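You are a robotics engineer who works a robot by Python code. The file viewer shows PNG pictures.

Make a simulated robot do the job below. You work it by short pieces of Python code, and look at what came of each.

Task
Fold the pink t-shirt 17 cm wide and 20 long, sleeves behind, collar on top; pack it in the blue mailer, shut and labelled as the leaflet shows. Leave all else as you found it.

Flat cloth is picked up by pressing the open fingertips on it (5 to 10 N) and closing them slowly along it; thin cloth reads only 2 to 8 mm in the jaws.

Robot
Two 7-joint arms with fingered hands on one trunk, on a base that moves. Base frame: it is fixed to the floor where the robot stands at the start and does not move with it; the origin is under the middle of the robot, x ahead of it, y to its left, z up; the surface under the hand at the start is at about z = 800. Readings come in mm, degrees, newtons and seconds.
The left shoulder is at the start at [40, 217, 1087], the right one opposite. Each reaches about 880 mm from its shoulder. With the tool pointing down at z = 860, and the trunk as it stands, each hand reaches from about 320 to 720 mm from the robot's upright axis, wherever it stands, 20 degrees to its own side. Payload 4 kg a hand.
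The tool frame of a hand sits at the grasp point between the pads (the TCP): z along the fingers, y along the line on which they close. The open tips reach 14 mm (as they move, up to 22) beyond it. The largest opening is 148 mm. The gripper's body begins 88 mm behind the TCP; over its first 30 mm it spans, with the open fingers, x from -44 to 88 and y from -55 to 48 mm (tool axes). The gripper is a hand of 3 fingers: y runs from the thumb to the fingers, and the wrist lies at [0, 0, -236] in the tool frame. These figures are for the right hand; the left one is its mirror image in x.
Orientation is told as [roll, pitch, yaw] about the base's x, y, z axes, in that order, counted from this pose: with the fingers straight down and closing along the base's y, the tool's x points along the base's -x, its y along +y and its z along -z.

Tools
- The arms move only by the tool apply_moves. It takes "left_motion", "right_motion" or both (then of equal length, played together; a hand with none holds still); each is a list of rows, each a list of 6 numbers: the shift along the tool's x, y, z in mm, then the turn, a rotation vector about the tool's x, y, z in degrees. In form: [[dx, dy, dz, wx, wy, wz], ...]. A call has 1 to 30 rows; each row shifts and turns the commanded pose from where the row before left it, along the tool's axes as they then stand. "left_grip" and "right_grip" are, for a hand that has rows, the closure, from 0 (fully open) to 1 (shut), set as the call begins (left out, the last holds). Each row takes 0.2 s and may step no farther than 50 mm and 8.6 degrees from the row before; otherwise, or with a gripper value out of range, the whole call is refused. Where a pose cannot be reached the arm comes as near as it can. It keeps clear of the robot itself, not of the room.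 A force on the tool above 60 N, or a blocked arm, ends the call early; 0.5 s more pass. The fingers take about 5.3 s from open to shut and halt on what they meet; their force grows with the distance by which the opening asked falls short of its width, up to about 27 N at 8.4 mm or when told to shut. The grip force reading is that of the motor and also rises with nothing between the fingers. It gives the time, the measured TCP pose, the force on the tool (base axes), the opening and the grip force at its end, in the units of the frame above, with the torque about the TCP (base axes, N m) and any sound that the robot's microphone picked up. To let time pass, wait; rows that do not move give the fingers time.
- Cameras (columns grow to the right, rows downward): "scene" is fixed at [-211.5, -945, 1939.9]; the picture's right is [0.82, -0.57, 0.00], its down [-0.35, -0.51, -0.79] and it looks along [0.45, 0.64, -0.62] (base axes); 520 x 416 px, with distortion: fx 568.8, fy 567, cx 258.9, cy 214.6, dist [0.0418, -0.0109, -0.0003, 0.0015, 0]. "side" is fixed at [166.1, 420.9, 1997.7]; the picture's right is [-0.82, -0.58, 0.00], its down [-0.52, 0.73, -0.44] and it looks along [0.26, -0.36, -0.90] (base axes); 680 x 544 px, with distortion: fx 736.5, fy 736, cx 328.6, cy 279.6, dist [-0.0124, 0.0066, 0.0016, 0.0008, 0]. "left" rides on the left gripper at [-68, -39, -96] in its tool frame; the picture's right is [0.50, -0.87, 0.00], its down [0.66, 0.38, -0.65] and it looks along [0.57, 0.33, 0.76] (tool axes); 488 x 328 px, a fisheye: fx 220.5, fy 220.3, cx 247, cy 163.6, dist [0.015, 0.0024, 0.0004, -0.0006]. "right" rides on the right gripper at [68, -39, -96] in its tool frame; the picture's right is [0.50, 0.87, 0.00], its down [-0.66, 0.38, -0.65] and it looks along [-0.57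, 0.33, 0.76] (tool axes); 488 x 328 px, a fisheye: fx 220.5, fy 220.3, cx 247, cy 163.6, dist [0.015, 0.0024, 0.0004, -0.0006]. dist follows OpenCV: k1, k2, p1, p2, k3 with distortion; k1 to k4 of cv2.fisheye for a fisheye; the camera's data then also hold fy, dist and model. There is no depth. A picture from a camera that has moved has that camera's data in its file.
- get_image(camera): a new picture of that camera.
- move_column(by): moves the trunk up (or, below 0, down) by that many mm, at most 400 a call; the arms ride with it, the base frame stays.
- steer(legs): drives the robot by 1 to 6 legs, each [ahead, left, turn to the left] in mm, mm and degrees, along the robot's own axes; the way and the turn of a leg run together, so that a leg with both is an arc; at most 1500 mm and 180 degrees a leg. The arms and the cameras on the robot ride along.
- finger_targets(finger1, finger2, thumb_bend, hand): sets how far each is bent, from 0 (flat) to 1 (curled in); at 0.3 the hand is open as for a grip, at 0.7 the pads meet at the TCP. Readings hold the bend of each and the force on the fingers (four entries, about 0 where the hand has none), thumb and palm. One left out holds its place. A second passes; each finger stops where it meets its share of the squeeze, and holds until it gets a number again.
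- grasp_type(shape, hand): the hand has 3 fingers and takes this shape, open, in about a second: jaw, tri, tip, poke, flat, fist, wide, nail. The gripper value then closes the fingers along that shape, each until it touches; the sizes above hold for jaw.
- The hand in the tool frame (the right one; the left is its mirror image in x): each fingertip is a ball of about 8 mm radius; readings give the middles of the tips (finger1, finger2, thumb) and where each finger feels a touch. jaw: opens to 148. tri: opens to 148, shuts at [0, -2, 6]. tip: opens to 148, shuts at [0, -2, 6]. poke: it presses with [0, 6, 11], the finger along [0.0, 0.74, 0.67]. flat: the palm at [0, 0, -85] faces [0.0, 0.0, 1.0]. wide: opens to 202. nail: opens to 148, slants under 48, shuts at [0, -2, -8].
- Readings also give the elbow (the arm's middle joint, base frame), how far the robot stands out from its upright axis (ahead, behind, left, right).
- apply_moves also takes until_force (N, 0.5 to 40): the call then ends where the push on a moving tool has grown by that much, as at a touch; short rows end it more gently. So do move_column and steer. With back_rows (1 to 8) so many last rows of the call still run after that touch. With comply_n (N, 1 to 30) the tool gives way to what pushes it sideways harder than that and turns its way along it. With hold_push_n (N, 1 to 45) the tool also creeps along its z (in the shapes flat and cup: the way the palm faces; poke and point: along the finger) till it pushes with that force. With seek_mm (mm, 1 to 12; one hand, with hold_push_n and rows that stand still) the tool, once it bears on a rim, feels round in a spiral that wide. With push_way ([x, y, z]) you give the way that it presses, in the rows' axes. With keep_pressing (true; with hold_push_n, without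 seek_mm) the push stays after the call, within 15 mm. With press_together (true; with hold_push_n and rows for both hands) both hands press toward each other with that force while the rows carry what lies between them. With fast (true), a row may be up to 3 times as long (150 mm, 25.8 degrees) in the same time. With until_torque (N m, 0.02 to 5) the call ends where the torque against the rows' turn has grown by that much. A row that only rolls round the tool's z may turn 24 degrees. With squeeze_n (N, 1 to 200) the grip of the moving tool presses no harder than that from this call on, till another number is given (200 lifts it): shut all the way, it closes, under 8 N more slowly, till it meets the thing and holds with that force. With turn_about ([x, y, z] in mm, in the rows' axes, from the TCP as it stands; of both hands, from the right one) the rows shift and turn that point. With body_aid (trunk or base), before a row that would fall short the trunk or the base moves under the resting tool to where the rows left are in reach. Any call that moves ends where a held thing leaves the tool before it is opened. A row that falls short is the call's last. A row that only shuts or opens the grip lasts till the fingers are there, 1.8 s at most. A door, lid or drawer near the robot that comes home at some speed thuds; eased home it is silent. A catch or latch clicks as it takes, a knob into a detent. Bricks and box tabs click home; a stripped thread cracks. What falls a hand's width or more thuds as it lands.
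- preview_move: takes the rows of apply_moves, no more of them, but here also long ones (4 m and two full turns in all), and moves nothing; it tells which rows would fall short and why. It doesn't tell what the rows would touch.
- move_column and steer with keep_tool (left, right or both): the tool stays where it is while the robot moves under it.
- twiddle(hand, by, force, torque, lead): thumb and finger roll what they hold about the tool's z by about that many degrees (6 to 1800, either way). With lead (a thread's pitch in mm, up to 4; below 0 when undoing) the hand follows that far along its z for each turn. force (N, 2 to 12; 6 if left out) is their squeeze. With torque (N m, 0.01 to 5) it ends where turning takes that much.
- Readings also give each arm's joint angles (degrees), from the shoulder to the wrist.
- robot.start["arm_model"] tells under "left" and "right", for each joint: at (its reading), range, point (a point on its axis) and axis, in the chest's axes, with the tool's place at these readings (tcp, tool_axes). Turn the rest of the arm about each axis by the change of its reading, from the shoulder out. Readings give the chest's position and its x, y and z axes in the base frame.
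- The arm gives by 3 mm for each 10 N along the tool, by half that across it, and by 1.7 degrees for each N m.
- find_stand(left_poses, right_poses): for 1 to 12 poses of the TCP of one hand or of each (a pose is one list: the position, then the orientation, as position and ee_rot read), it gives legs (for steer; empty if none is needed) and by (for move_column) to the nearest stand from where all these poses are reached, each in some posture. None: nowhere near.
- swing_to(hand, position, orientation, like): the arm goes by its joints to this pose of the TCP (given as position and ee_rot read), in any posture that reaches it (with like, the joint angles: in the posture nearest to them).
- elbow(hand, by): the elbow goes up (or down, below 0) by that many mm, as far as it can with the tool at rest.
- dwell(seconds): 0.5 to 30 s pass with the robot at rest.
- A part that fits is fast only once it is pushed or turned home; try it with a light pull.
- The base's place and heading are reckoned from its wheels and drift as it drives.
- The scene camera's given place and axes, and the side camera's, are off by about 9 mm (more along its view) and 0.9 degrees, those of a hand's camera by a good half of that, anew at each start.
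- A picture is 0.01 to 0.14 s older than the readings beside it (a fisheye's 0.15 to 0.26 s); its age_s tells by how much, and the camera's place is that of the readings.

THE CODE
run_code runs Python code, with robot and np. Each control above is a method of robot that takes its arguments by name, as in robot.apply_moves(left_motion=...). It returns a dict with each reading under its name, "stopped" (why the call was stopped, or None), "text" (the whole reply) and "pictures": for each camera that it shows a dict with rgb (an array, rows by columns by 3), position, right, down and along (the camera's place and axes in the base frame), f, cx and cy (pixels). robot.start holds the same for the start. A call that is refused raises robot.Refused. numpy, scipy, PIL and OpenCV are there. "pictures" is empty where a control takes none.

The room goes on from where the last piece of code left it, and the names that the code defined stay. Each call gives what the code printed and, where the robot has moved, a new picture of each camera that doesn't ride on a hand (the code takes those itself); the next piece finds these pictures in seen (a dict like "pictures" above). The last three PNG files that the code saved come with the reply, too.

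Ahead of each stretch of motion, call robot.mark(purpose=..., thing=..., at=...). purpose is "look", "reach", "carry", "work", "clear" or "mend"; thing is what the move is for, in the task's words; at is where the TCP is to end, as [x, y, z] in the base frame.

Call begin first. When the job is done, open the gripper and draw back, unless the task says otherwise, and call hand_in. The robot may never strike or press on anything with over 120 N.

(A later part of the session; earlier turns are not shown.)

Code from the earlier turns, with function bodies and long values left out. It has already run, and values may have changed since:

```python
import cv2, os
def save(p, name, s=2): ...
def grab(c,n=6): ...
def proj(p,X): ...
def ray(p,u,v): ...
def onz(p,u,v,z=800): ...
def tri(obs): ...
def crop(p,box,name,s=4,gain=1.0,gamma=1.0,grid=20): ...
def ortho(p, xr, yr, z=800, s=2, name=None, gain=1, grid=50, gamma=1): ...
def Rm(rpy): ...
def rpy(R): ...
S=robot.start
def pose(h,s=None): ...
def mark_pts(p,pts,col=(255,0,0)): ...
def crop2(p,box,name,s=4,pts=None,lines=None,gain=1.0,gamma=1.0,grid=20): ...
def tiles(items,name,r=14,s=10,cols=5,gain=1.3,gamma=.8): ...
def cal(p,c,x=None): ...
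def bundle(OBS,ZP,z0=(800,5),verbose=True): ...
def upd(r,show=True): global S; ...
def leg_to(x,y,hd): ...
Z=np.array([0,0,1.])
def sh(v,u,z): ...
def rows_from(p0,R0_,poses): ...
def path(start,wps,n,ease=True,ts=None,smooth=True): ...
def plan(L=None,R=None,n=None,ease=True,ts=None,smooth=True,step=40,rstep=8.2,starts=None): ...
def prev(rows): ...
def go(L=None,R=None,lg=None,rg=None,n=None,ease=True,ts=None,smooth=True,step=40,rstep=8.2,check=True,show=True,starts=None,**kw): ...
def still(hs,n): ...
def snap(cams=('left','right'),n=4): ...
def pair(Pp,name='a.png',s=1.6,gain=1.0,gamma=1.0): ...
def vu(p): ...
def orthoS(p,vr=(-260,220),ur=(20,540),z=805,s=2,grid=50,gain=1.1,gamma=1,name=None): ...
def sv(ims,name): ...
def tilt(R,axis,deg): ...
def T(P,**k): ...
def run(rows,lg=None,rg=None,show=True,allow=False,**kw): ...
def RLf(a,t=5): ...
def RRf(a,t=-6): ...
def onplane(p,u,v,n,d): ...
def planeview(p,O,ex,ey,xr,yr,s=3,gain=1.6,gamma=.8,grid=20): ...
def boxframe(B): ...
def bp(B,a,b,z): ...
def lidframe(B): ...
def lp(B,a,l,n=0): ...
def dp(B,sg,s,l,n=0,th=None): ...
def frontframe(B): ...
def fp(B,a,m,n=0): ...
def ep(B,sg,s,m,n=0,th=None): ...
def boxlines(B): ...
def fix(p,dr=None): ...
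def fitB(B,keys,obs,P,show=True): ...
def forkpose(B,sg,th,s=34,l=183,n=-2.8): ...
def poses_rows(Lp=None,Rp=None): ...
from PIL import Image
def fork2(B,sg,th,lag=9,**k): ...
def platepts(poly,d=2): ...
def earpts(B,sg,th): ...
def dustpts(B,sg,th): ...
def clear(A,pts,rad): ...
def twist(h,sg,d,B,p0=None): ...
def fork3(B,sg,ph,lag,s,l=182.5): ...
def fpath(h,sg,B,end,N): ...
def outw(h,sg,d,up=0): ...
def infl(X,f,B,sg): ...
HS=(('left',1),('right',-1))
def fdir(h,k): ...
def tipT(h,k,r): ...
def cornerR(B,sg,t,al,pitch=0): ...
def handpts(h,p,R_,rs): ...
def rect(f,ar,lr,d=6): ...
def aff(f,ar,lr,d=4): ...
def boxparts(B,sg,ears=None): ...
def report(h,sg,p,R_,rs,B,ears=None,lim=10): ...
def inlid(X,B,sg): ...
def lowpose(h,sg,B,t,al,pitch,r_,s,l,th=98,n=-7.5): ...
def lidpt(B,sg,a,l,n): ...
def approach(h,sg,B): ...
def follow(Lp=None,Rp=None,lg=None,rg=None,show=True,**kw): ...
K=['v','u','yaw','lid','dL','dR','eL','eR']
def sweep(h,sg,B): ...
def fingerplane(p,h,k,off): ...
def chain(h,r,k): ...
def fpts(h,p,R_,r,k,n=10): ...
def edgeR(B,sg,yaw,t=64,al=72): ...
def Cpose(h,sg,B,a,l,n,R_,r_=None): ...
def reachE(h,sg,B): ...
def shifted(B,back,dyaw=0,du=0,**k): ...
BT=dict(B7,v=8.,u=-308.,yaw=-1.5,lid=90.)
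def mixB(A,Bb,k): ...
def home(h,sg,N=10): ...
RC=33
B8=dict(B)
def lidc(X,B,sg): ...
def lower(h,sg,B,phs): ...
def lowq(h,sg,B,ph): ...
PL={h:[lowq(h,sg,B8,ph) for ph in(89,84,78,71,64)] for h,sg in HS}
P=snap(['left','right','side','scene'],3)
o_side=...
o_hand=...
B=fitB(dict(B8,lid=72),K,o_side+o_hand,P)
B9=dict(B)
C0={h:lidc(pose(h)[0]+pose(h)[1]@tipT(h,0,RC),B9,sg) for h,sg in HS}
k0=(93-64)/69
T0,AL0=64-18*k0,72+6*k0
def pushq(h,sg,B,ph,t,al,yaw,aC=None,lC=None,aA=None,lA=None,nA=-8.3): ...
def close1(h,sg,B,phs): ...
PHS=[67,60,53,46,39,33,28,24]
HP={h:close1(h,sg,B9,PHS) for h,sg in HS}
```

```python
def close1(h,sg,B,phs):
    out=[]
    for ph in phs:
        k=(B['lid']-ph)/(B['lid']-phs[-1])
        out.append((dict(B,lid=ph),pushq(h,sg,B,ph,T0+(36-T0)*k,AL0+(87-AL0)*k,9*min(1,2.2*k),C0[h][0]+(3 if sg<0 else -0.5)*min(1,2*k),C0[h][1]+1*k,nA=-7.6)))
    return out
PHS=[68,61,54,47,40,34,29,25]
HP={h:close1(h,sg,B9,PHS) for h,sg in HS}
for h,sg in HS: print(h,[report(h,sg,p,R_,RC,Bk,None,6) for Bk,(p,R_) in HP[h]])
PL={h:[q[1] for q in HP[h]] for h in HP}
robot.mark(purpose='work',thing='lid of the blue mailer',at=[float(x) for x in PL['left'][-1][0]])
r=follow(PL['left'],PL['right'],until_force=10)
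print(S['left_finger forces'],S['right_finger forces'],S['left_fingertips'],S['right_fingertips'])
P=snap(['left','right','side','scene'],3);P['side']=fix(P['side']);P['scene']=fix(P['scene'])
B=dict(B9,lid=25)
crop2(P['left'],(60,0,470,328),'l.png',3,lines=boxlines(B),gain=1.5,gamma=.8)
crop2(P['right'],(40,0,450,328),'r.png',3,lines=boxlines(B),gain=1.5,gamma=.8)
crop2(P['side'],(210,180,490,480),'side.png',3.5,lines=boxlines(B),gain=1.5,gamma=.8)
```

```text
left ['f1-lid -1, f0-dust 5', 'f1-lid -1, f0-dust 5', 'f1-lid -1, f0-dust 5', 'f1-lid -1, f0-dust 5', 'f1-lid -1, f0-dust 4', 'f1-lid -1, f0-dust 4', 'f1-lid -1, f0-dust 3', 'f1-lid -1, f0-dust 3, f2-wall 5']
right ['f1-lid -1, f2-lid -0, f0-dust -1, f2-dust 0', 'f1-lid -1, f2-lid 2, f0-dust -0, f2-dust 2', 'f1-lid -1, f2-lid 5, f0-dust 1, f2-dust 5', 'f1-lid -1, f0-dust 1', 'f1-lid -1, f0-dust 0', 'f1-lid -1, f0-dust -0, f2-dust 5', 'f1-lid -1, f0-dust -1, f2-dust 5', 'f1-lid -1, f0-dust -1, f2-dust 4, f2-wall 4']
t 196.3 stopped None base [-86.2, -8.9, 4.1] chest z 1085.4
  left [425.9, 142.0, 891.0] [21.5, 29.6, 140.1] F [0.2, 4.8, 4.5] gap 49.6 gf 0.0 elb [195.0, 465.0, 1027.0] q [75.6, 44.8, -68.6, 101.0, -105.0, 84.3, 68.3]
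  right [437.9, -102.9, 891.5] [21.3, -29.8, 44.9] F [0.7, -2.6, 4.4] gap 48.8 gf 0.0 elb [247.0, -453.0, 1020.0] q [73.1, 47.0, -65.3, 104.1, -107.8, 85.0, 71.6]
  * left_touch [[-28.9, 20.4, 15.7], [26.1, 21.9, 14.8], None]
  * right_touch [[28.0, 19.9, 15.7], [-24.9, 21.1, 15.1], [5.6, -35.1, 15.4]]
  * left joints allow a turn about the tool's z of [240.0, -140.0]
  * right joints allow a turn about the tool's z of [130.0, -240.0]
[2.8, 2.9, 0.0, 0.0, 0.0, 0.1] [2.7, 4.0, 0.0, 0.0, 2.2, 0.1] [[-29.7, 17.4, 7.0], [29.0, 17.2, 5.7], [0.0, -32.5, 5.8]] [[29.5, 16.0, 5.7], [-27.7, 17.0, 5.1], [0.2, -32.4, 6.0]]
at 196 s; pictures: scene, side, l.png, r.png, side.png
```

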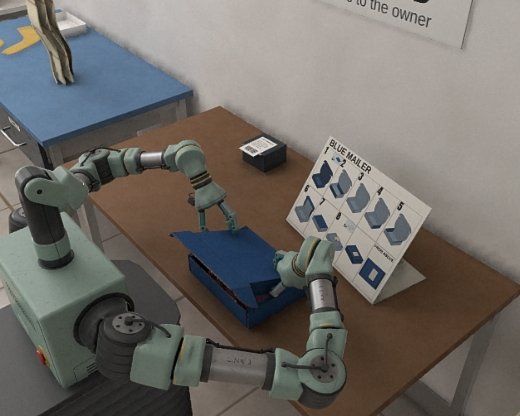

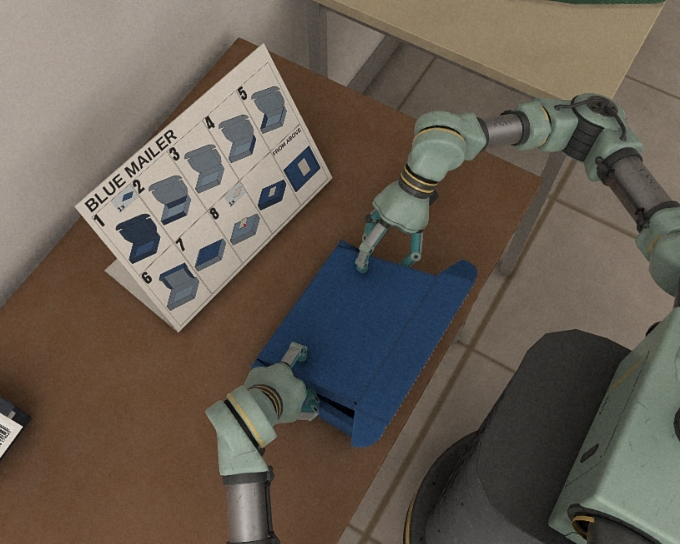

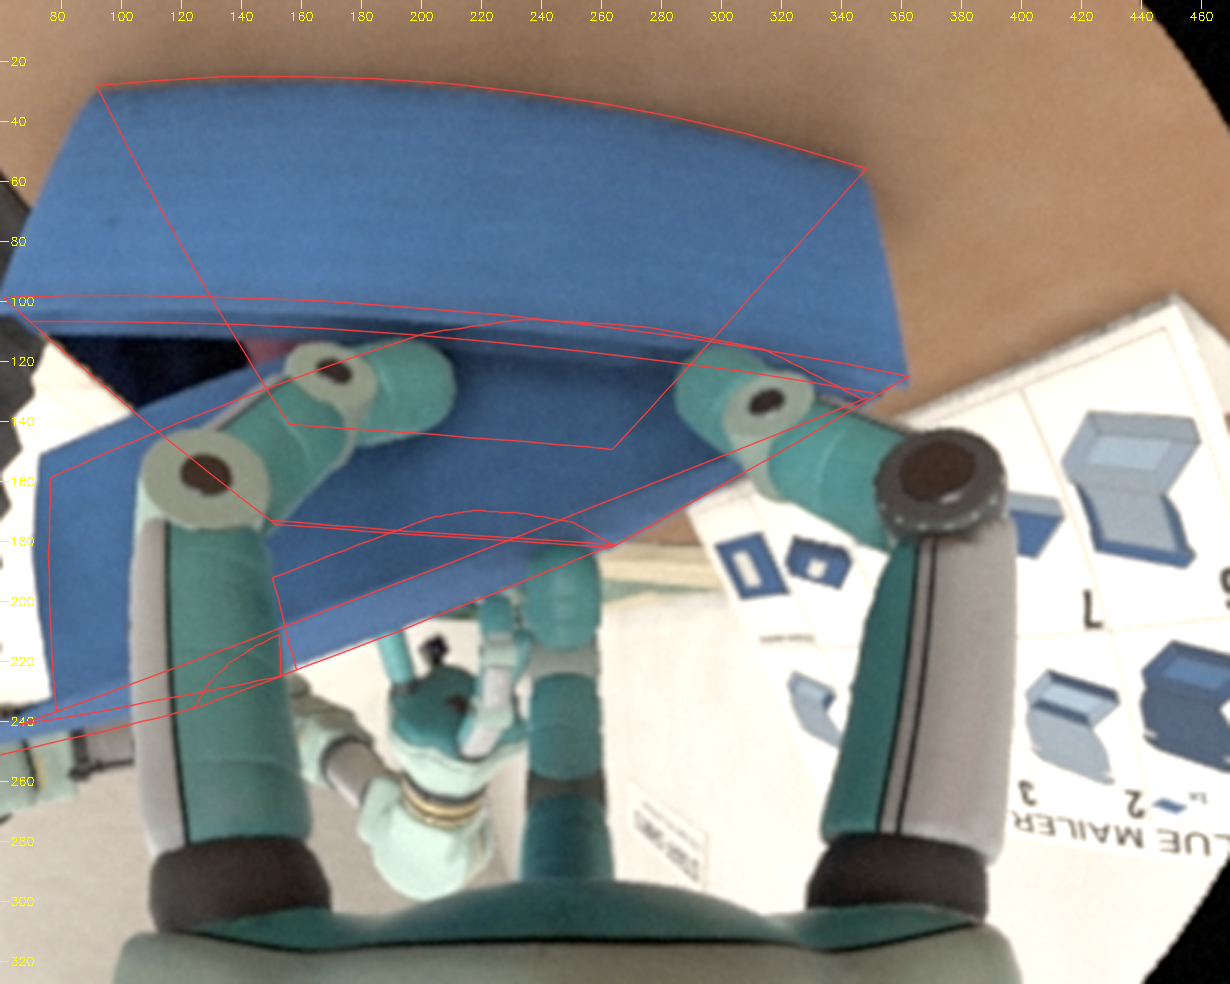

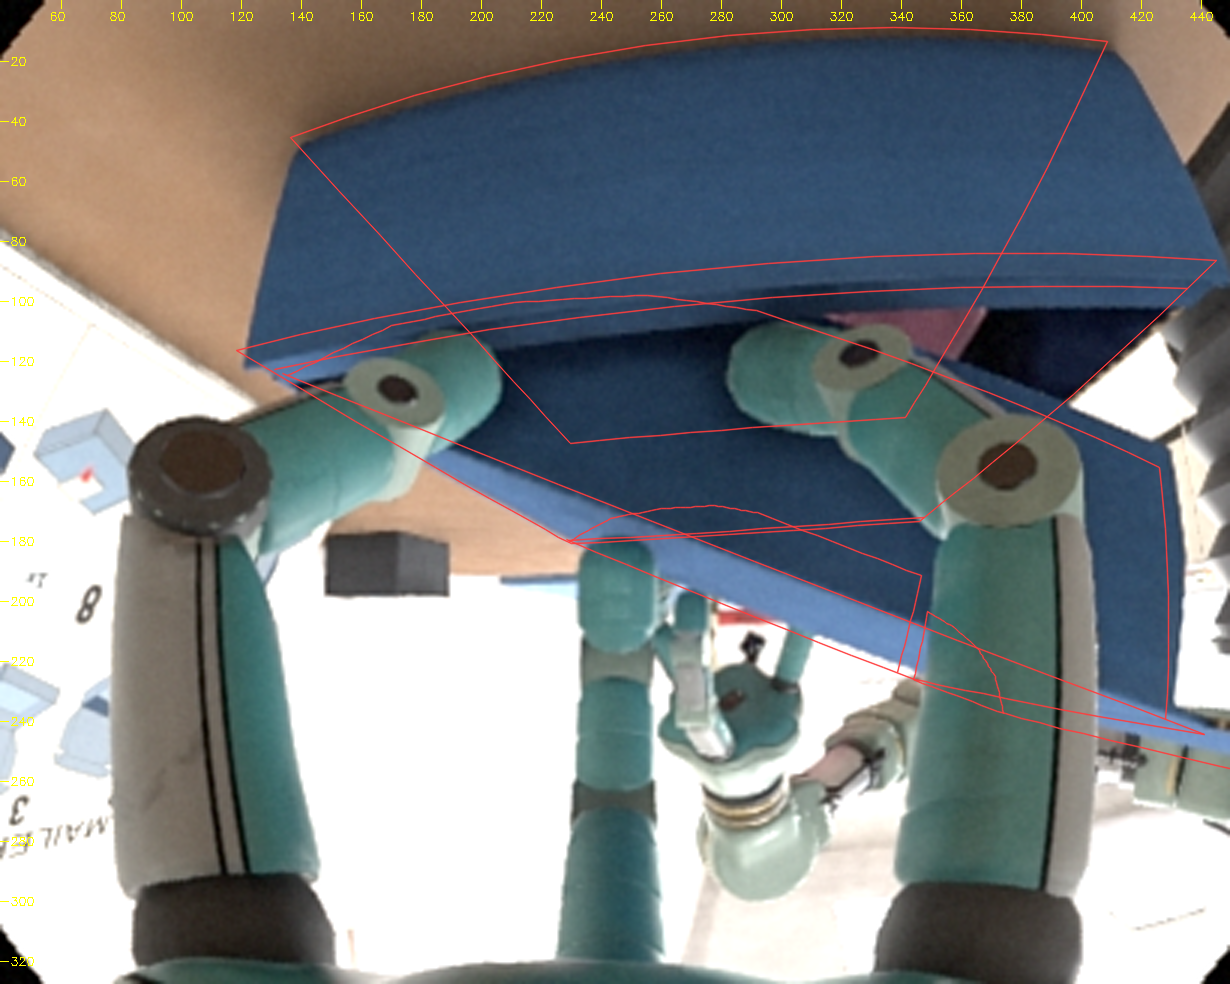

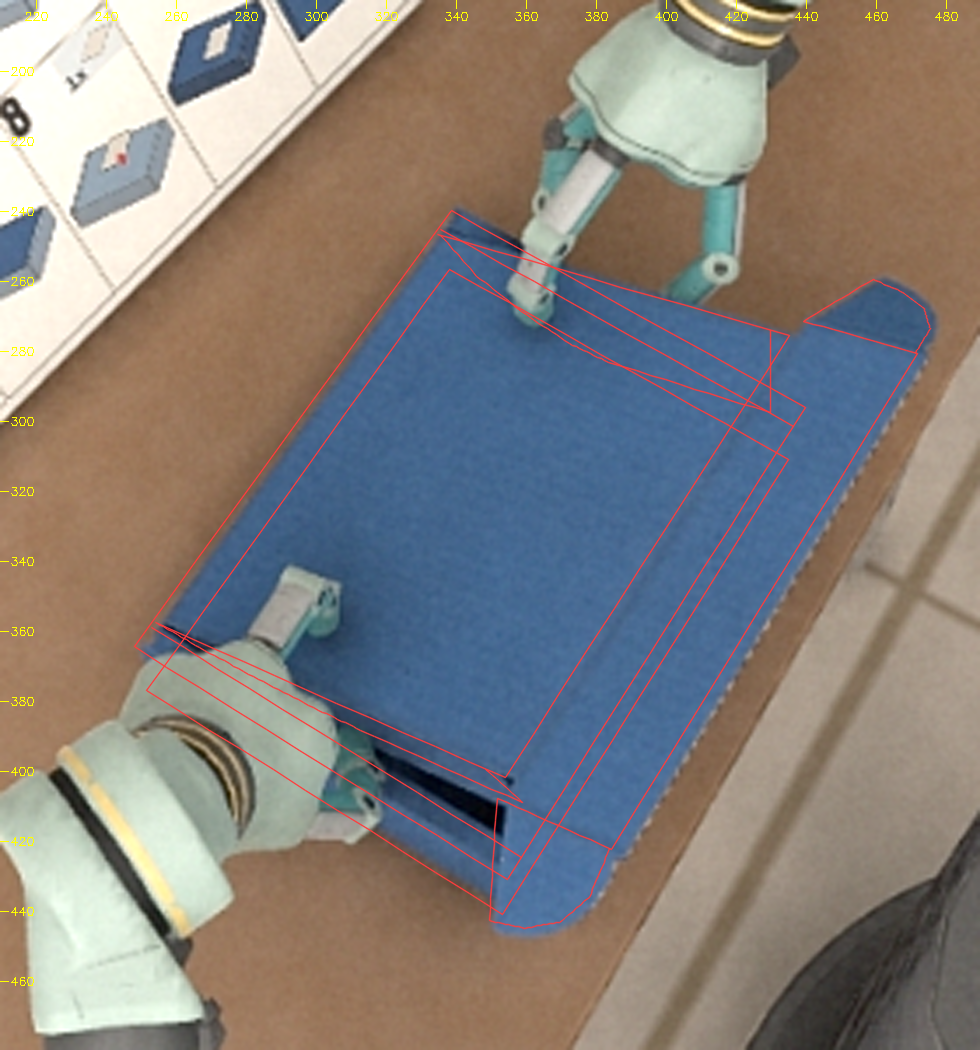

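```python
o_side=[('side',lambda b:bp(b,-b['W'],-1.5,b['HW']),(340.6,239.1)),('side',lambda b:bp(b,b['W'],-1.5,b['HW']),(249.1,365.4)),('side',lambda b:ep(b,-1,56.5,4.5),(461.7,258.9)),('side',lambda b:ep(b,1,56.5,4.5),(350,444))]
o_hand=[('left',lambda b:bp(b,b['W'],b['D'],0),(93,29)),('left',lambda b:bp(b,b['W'],-1.5,0),(348,56.5)),('left',lambda b:bp(b,b['W'],-1.5,b['HW']),(362.5,129)),('left',lambda b:dp(b,1,52.5,189.5),(73,151.5)),('left',lambda b:dp(b,1,0,197.5),(77,232)),
('right',lambda b:bp(b,-b['W'],-1.5,0),(138.5,48.5)),('right',lambda b:bp(b,-b['W'],b['D'],0),(411,17)),('right',lambda b:bp(b,-b['W'],-1.5,b['HW']),(121,122)),('right',lambda b:dp(b,-1,52.5,189.5),(429.5,149)),('right',lambda b:dp(b,-1,0,197.5),(430.5,235))]
B=fitB(dict(B9,lid=25,W=138,HW=63),K+['W','HW','H','D'],o_side+o_hand,P);B10=dict(B)
def boxc(X,B,sg):
    O,ea,eb=boxframe(B);return np.array([(X-O)@ea*sg,(X-O)@eb,(X-O)[2]])
for h,sg in HS:
    print(h,[np.round(boxc(pose(h)[0]+pose(h)[1]@np.array(t),B,sg),1) for t in S[h+'_fingertips']])
    print('  touch',[(np.round(boxc(pose(h)[0]+pose(h)[1]@np.array(t),B,sg),1),np.round(lidc(pose(h)[0]+pose(h)[1]@np.array(t),B,sg),1)) for t in S[h+'_touch'] if t])
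```

```text
{'v': np.float64(-2.7), 'u': np.float64(-312.1), 'yaw': np.float64(-1.9), 'lid': np.float64(24.1), 'dL': np.float64(95.9), 'dR': np.float64(99.9), 'eL': np.float64(51.1), 'eR': np.float64(24.0), 'W': np.float64(136.4), 'HW': np.float64(65.6), 'H': np.float64(62.8), 'D': np.float64(202.6)} res [[-2.1, 0.9], [-1.0, -2.5], [-1.9, 0.0], [-0.3, -0.4], [-1.7, -0.7], [-0.3, 0.3], [-0.6, 0.7], [-0.4, 0.5], [-1.0, 0.6], [0.5, -2.4], [-1.5, -0.4], [-0.2, -0.9], [-0.1, -0.1], [-0.2, -0.9]]
left [array([128.2, 110.1,  75.9]), array([ 94.9,  72.3, 105.9]), array([140. ,  53.3,  75.7])]
  touch [(array([121. , 111.1,  70.2]), array([121. , 104.4,  38.6])), (array([88.6, 76.8, 98.6]), array([88.6, 84.7, -1.3]))]
right [array([125.4, 106.5,  77. ]), array([ 91.5,  70.9, 106.2]), array([135.2,  50.8,  76. ])]
  touch [(array([116.5, 107.6,  70.9]), array([116.5, 101.5,  36.6])), (array([85. , 74.8, 98. ]), array([85. , 82.7, -1.5])), (array([134.4,  51.3,  64.9]), array([134.4,  47.7,  19.1]))]
at 196 s; pictures: none, as the robot has not moved
```

```python
def chain(h,r,k):
    d=fdir(h,k)
    rd=np.interp(r,[8,29.5,50,82],[25,44.5,59,78]);zd=np.interp(r,[8,29.5,50,82],[-10,-12,-15.5,-18])
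    rp=np.interp(r,[8,29.5,50,82],[42,55,61,65]);zp=np.interp(r,[8,29.5,50,82],[-41,-43.5,-47,-49])
    return np.array([d*r+[0,0,8.3],d*rd+[0,0,zd],d*rp+[0,0,zp],d*38+[0,0,-90]])
def ballT(h,k,r): return fdir(h,k)*r+[0,0,8.3]
def boxparts(B,sg,ears=None):
    k='L' if sg>0 else 'R';W_=B.get('W',136.4)-1.3;HW=B.get('HW',65.3)-1.3;D=B['D']-1.3
    o={'lid':aff(lambda a,l:lp(B,sg*a,l),(40,123),(0,208),3),'front':aff(lambda a,m:fp(B,sg*a,m),(40,132.5),(0,60),3),
       'dust':dustpts(B,sg,B['d'+k]),'ear':np.vstack([earpts(B,sg,e) for e in(ears or [B['e'+k]])]),
       'wall':np.vstack([aff(lambda b,z:bp(B,sg*W_,b,z),(0,D),(0,HW),3),aff(lambda a,b:bp(B,sg*a,b,HW),(126,W_),(0,D),3),aff(lambda a,z:bp(B,sg*a,D,z),(40,W_),(0,61.2))])}
    return o
B10=dict(B10,HW=65.3,eL=49,eR=28)
A0={h:lidc(pose(h)[0]+pose(h)[1]@ballT(h,1,RC),B10,sg) for h,sg in HS};print(A0)
def pushA(h,sg,B,ph,t,al,yaw,aA,lA,nA):
    Bk=dict(B,lid=ph,dL=90,dR=90);R_=edgeR(B,sg,yaw,t,al)
    return Bk,(lp(Bk,sg*aA,lA,nA)-R_@ballT(h,1,RC),R_)
SCH=[(22.5,29,.12),(19,22,.3),(14.5,16,.55),(9.5,12,.8),(5,10,1)]
HP={h:[pushA(h,sg,B10,ph,t,87,9-4*k,A0[h][0]+(106-A0[h][0])*k,A0[h][1]+2*k,A0[h][2]) for ph,t,k in SCH+[(0,10,1),(-2,10,1)]] for h,sg in HS}
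for h,sg in HS:
    for Bk,(p,R_) in HP[h]: print(h,Bk['lid'],[np.round(boxc(p+R_@ballT(h,k,RC),Bk,sg)).tolist() for k in range(3)],report(h,sg,p,R_,RC,dict(Bk,lid=max(0,Bk['lid'])),None,10))
print(prev(poses_rows([q[1] for q in HP['left']],[q[1] for q in HP['right']])))
```

```text
{'left': array([93.98620657, 82.06014515, -7.67181911]), 'right': array([89.41634062, 80.32276662, -9.03501678])}
left 22.5 [[132.0, 110.0, 78.0], [95.0, 73.0, 101.0], [143.0, 54.0, 77.0]] f1-lid -1, f0-dust 0, f0-wall 5, f2-wall 6
left 19 [[137.0, 113.0, 79.0], [98.0, 76.0, 97.0], [148.0, 56.0, 78.0]] f1-lid -1, f0-dust 5, f0-wall 6, f2-wall 10
left 14.5 [[143.0, 115.0, 78.0], [101.0, 79.0, 91.0], [152.0, 59.0, 77.0]] f1-lid -1, f0-wall 7
left 9.5 [[147.0, 117.0, 74.0], [104.0, 81.0, 84.0], [156.0, 60.0, 74.0]] f1-lid -1, f0-wall 7
left 5 [[150.0, 118.0, 69.0], [106.0, 83.0, 78.0], [158.0, 62.0, 69.0]] f1-lid -1, f1-dust 10, f0-wall 7
left 0 [[150.0, 119.0, 62.0], [106.0, 84.0, 70.0], [158.0, 63.0, 62.0]] f1-lid -1, f1-dust 10, f0-wall 6
left -2 [[150.0, 119.0, 59.0], [106.0, 84.0, 68.0], [158.0, 63.0, 59.0]] f1-lid -4, f1-dust 9, f0-wall 6
right 22.5 [[128.0, 108.0, 79.0], [91.0, 71.0, 102.0], [139.0, 52.0, 77.0]] f1-lid 0, f2-lid 9, f0-dust -3, f2-dust 7, f0-wall 6, f2-wall 5
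right 19 [[134.0, 110.0, 80.0], [94.0, 74.0, 98.0], [145.0, 54.0, 79.0]] f1-lid 0, f0-dust 2, f0-wall 7, f2-wall 9
right 14.5 [[141.0, 113.0, 79.0], [99.0, 77.0, 92.0], [150.0, 57.0, 78.0]] f1-lid 0, f0-dust 9, f0-wall 7
right 9.5 [[146.0, 115.0, 75.0], [103.0, 79.0, 85.0], [155.0, 59.0, 75.0]] f1-lid 0, f0-wall 7
right 5 [[150.0, 116.0, 71.0], [106.0, 81.0, 79.0], [158.0, 60.0, 70.0]] f1-lid 0, f0-wall 8
right 0 [[150.0, 117.0, 64.0], [106.0, 82.0, 72.0], [158.0, 61.0, 63.0]] f1-lid 0, f0-wall 6
right -2 [[150.0, 118.0, 61.0], [106.0, 83.0, 69.0], [158.0, 61.0, 60.0]] f1-lid -3, f1-dust 9, f0-wall 6
every row is in reach
left fingertips at the last pose, as now bent (base frame): [[384.0, 165.0, 860.0], [422.0, 121.0, 869.0], [441.0, 175.0, 860.0]]
right fingertips at the last pose, as now bent (base frame): [[398.0, -134.0, 861.0], [429.0, -89.0, 870.0], [453.0, -139.0, 861.0]]
at 196 s; pictures: scene, side
```

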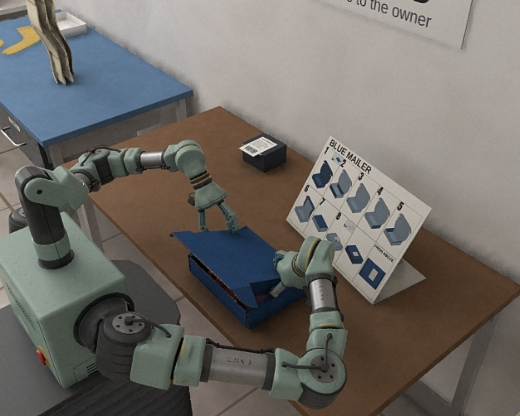

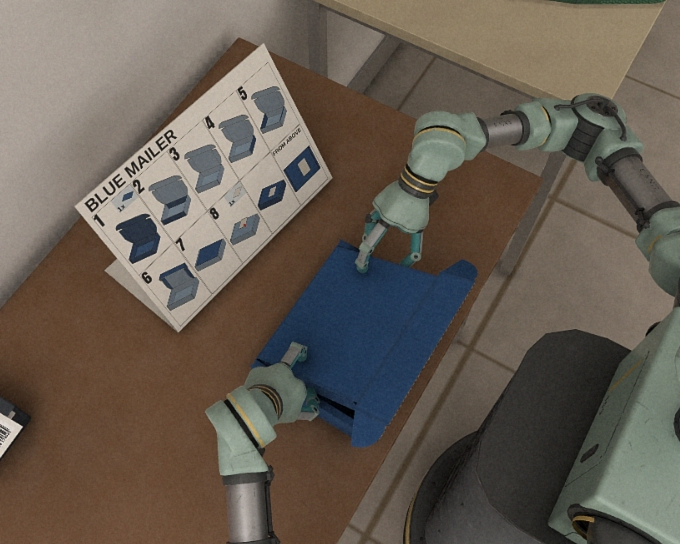

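```python
PL={h:[q[1] for q in HP[h]] for h in HP}
robot.mark(purpose='work',thing='lid of the blue mailer',at=[float(x) for x in PL['left'][-1][0]])
r=follow(PL['left'],PL['right'],until_force=7)
print(S['left_finger forces'],S['right_finger forces'],S['left_fingertips'],S['right_fingertips'])
for h,sg in HS: print('  touch',[(np.round(boxc(pose(h)[0]+pose(h)[1]@np.array(t),B10,sg),1)) for t in (S.get(h+'_touch') or []) if t])
P=snap(['left','right','side','scene'],4);P['side']=fix(P['side']);P['scene']=fix(P['scene'])
B=dict(B10,lid=0,dL=90,dR=90)
crop2(P['left'],(10,0,420,328),'l.png',3,lines=boxlines(B),gain=1.5,gamma=.8)
crop2(P['right'],(70,0,480,328),'r.png',3,lines=boxlines(B),gain=1.5,gamma=.8)
crop2(P['side'],(210,200,490,480),'side.png',3.5,lines=boxlines(B),gain=1.5,gamma=.8)
```

```text
STOP stopped in row 7 (left hand): the force on the tool changed by as much as was asked; the commanded pose now lies on the row's line, as far along as the tool got
t 198.8 stopped stopped in row 7 (left hand): the force on the tool changed by as much as was asked; the commanded pose now lies on the row's line, as far along as the tool got base [-86.2, -8.9, 4.1] chest z 1085.3
  left [416.4, 155.5, 875.0] [5.8, 8.7, 130.9] F [1.6, 1.2, 5.7] gap 49.2 gf 0.0 elb [239.0, 420.0, 1088.0] q [89.9, 35.9, -85.4, 99.0, -117.3, 102.4, 67.8]
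  right [428.3, -120.9, 874.8] [5.9, -8.6, 53.9] F [1.1, -0.4, 3.6] gap 49.6 gf 0.2 elb [287.0, -406.0, 1079.0] q [88.0, 38.6, -82.7, 101.6, -119.6, 104.6, 69.8]
  * left_touch [None, [29.3, 12.8, 14.7], None]
  * right_touch [None, [-27.9, 10.8, 14.8], None]
  * left joints allow a turn about the tool's z of [240.0, -130.0]
  * right joints allow a turn about the tool's z of [130.0, -240.0]
  * stopped in row 7 (left hand) the force on the tool changed by as much as was asked; the commanded pose now lies on the row's line, as far along as the tool got
[0.1, 4.1, 0.0, 0.0, 0.1, 0.1] [0.1, 4.0, 0.0, 0.1, 0.2, 0.1] [[-27.7, 16.9, 6.1], [27.5, 15.6, 6.1], [0.0, -32.5, 5.8]] [[27.1, 15.8, 6.2], [-26.4, 16.6, 4.3], [-0.5, -32.9, 5.8]]
  touch [array([105.6,  79.2,  66. ])]
  touch [array([107.1,  77.6,  65.2])]
at 199 s; pictures: scene, side, l.png, r.png, side.png
```

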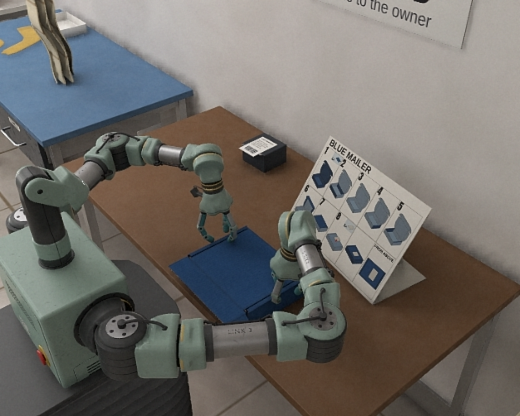

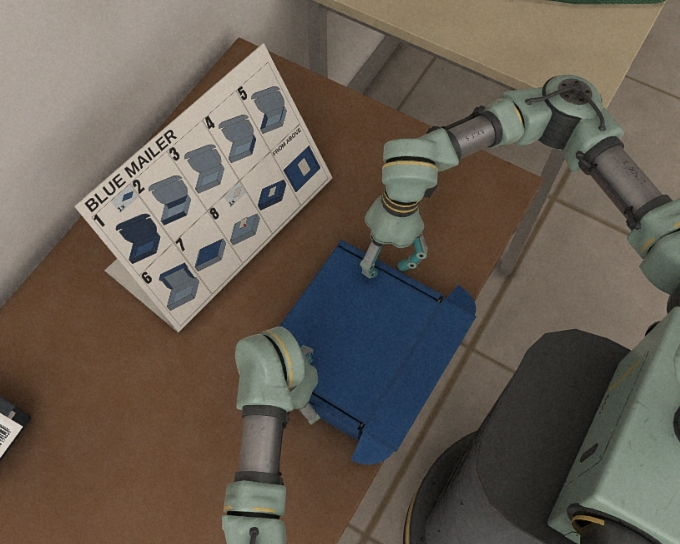

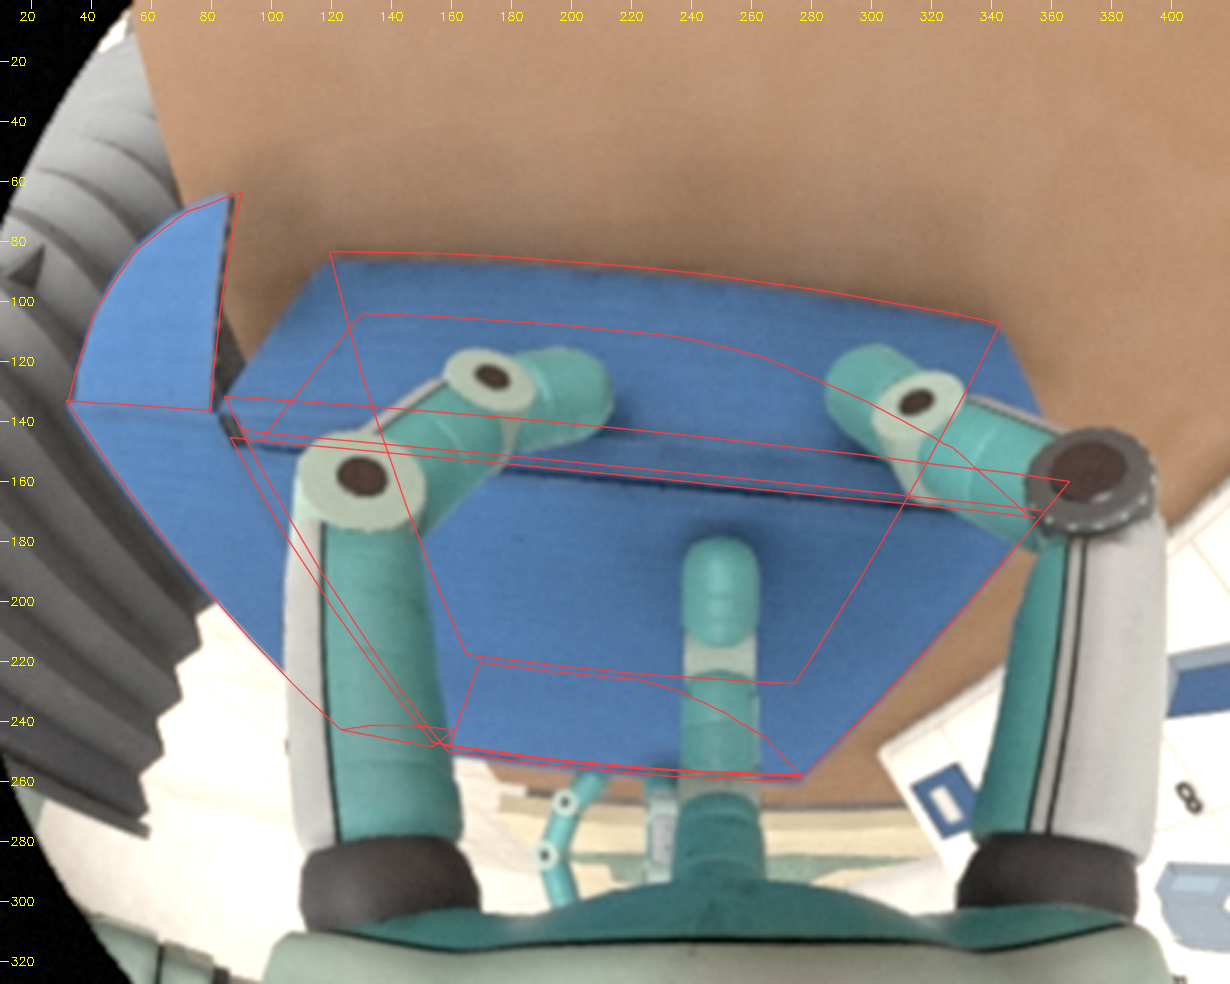

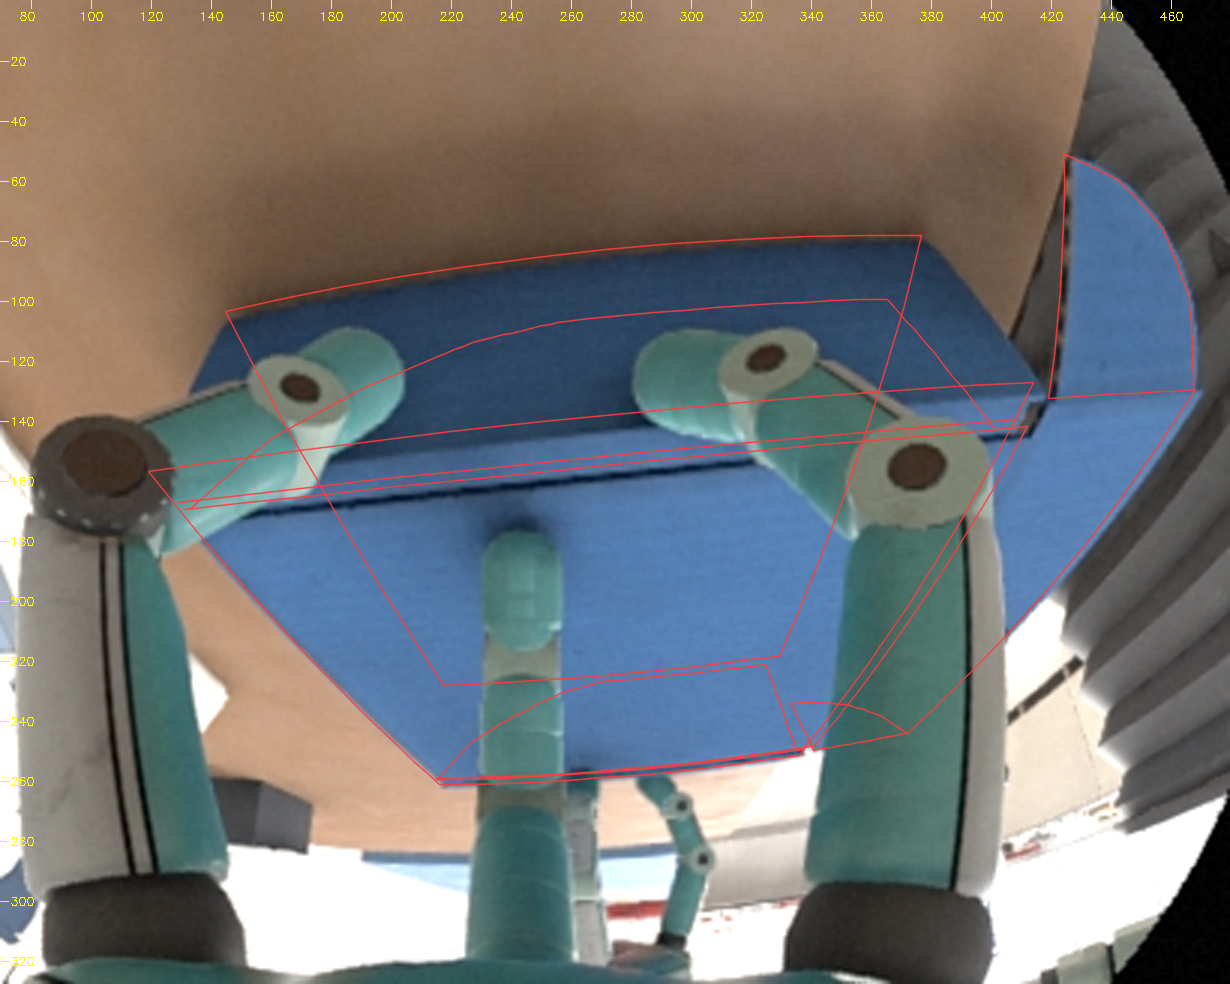

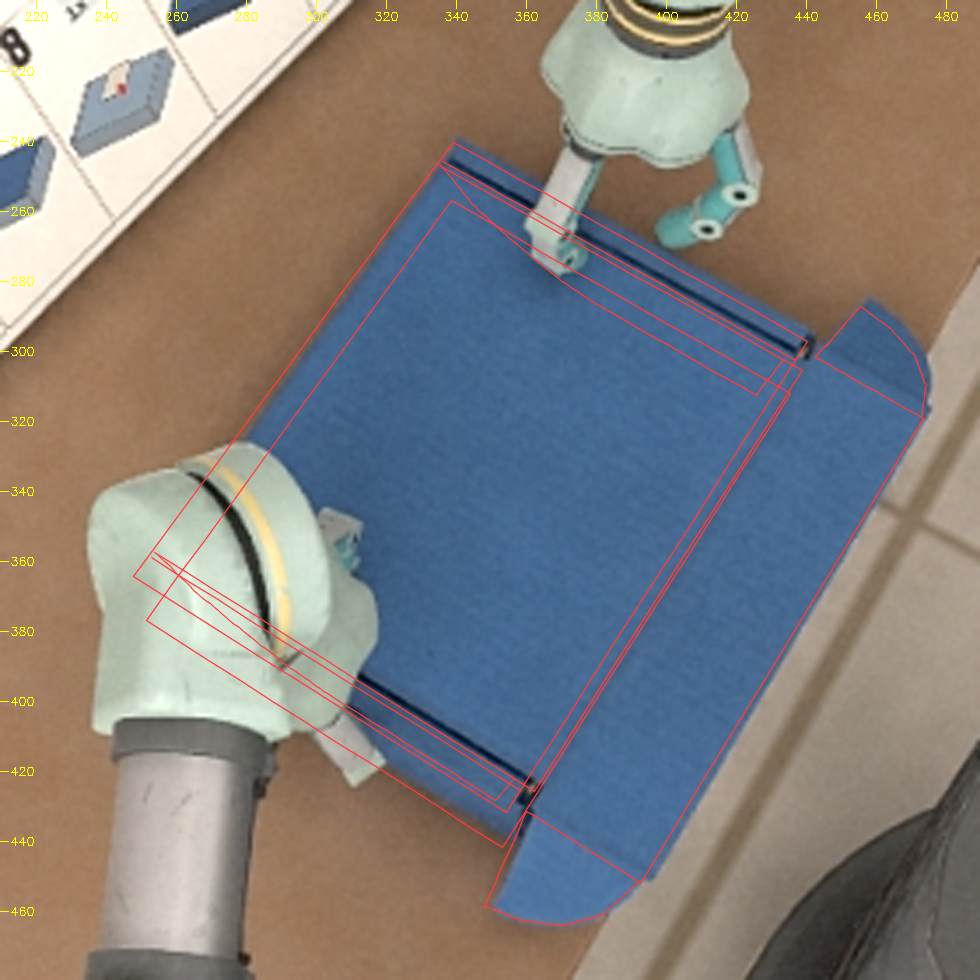

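```python
P=snap(['left','right','side'],12);P['side']=fix(P['side']);PC=P
crop2(P['left'],(25,55,135,165),'l.png',10,gain=1.7,gamma=.75,grid=10)
crop2(P['right'],(365,45,475,155),'r.png',10,gain=1.7,gamma=.75,grid=10)
a=[]
for bx in[(335,400,405,470),(420,275,490,345)]:
    crop2(P['side'],bx,'t.png',10,gain=1.8,gamma=.75,grid=10);a.append(np.array(Image.open('t.png')))
Image.fromarray(np.hstack(a)).save('side.png')
```

```text
at 199 s; pictures: r.png, t.png, side.png
```

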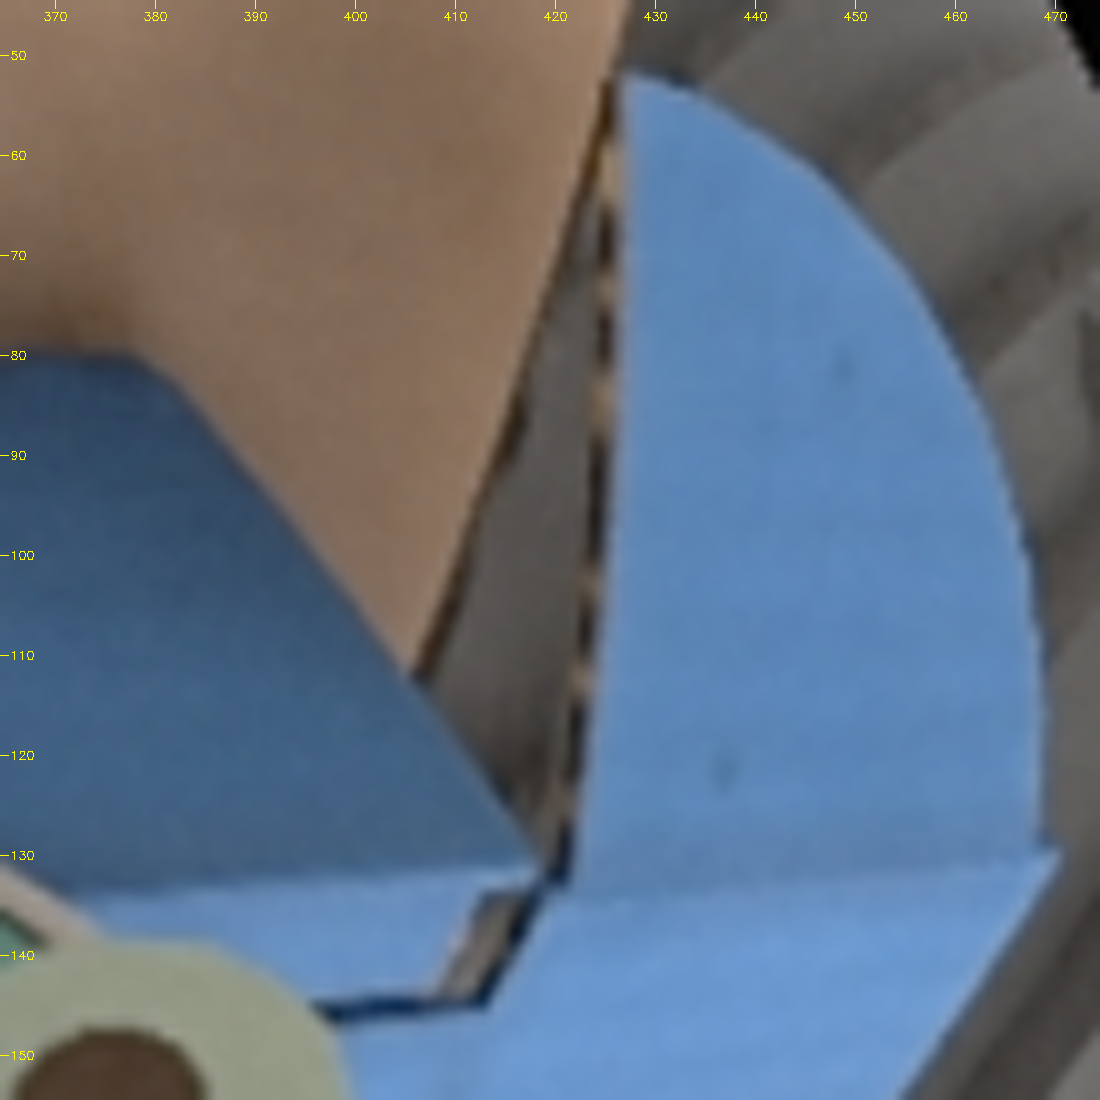

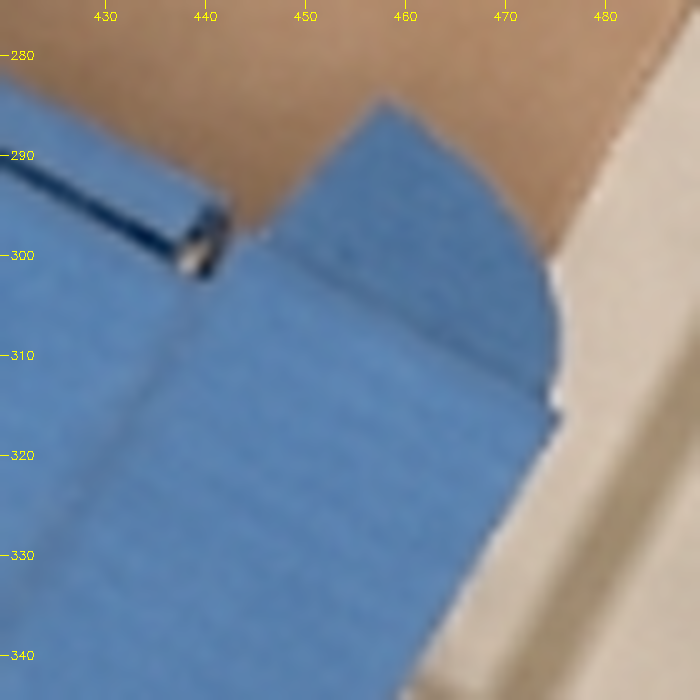

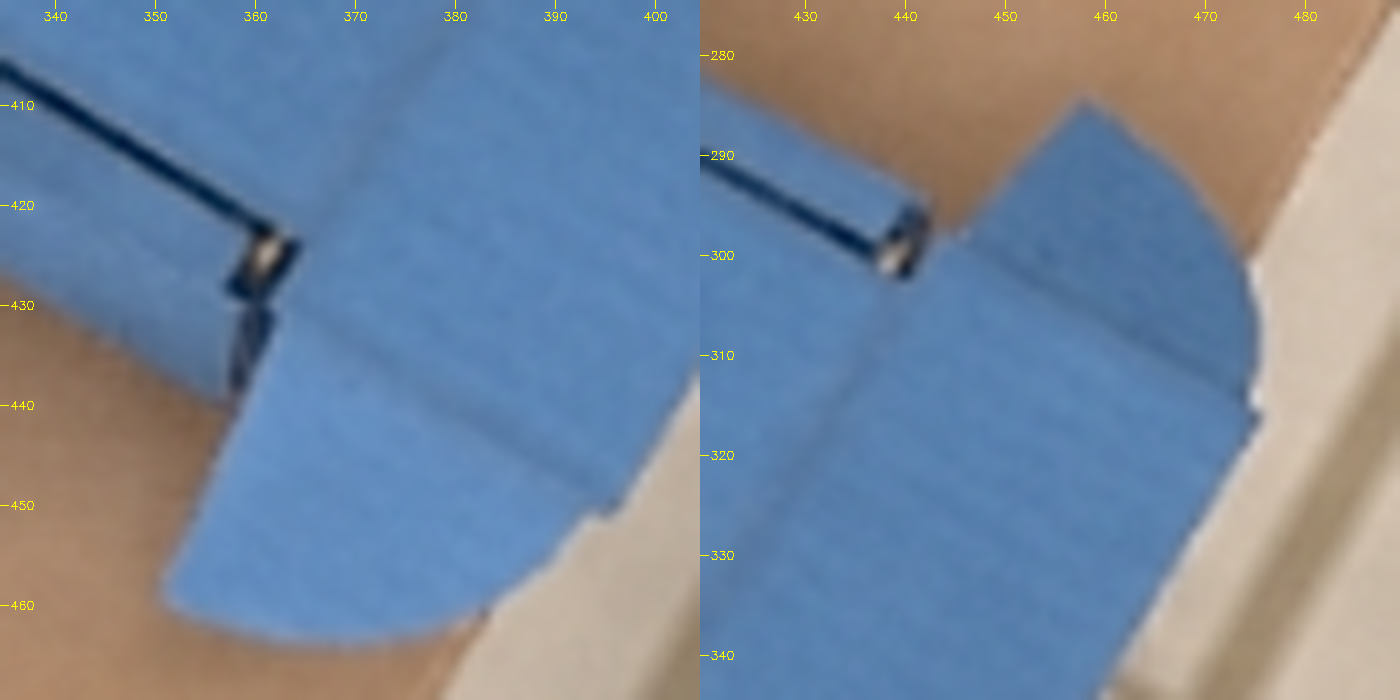

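```python
def topview(p,B,sg,ar,br,z,s=12,gain=1.7,gamma=.75,step=5):
    O,ea,eb=boxframe(B)
    aa,bb=np.meshgrid(np.arange(ar[0],ar[1],1/s),np.arange(br[0],br[1],1/s))
    X=O+sg*aa[...,None]*ea+bb[...,None]*eb+z*Z
    uv=proj(p,X.reshape(-1,3)).reshape(*aa.shape,2).astype(np.float32)
    a=cv2.remap(p.get('rgbf',p['rgb']).astype(np.float32),uv[...,0],uv[...,1],cv2.INTER_CUBIC)
    a=np.clip(255*np.clip(a*gain/255,0,1)**gamma,0,255).astype(np.uint8)
    for x in range(int(np.ceil(ar[0]/step))*step,int(ar[1]),step):
        X_=int((x-ar[0])*s);cv2.line(a,(X_,0),(X_,8),(255,255,0),1);cv2.putText(a,str(x),(X_-12,22),0,.4,(255,255,0),1)
        for y in range(int(np.ceil(br[0]/step))*step,int(br[1]),step): cv2.circle(a,(X_,int((y-br[0])*s)),1,(255,0,0),-1)
    for y in range(int(np.ceil(br[0]/step))*step,int(br[1]),step):
        Y=int((y-br[0])*s);cv2.line(a,(0,Y),(8,Y),(255,255,0),1);cv2.putText(a,str(y),(10,Y+4),0,.4,(255,255,0),1)
    return a
B=dict(B10,lid=0,dL=90,dR=90)
Image.fromarray(np.hstack([topview(PC[h],B,sg,(105,160),(180,275),65.5,11) for h,sg in HS])).save('top.png')
crop2(PC['left'],(25,55,135,165),'l.png',10,gain=1.7,gamma=.75,grid=10)
```

```text
at 199 s; pictures: top.png, l.png
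```

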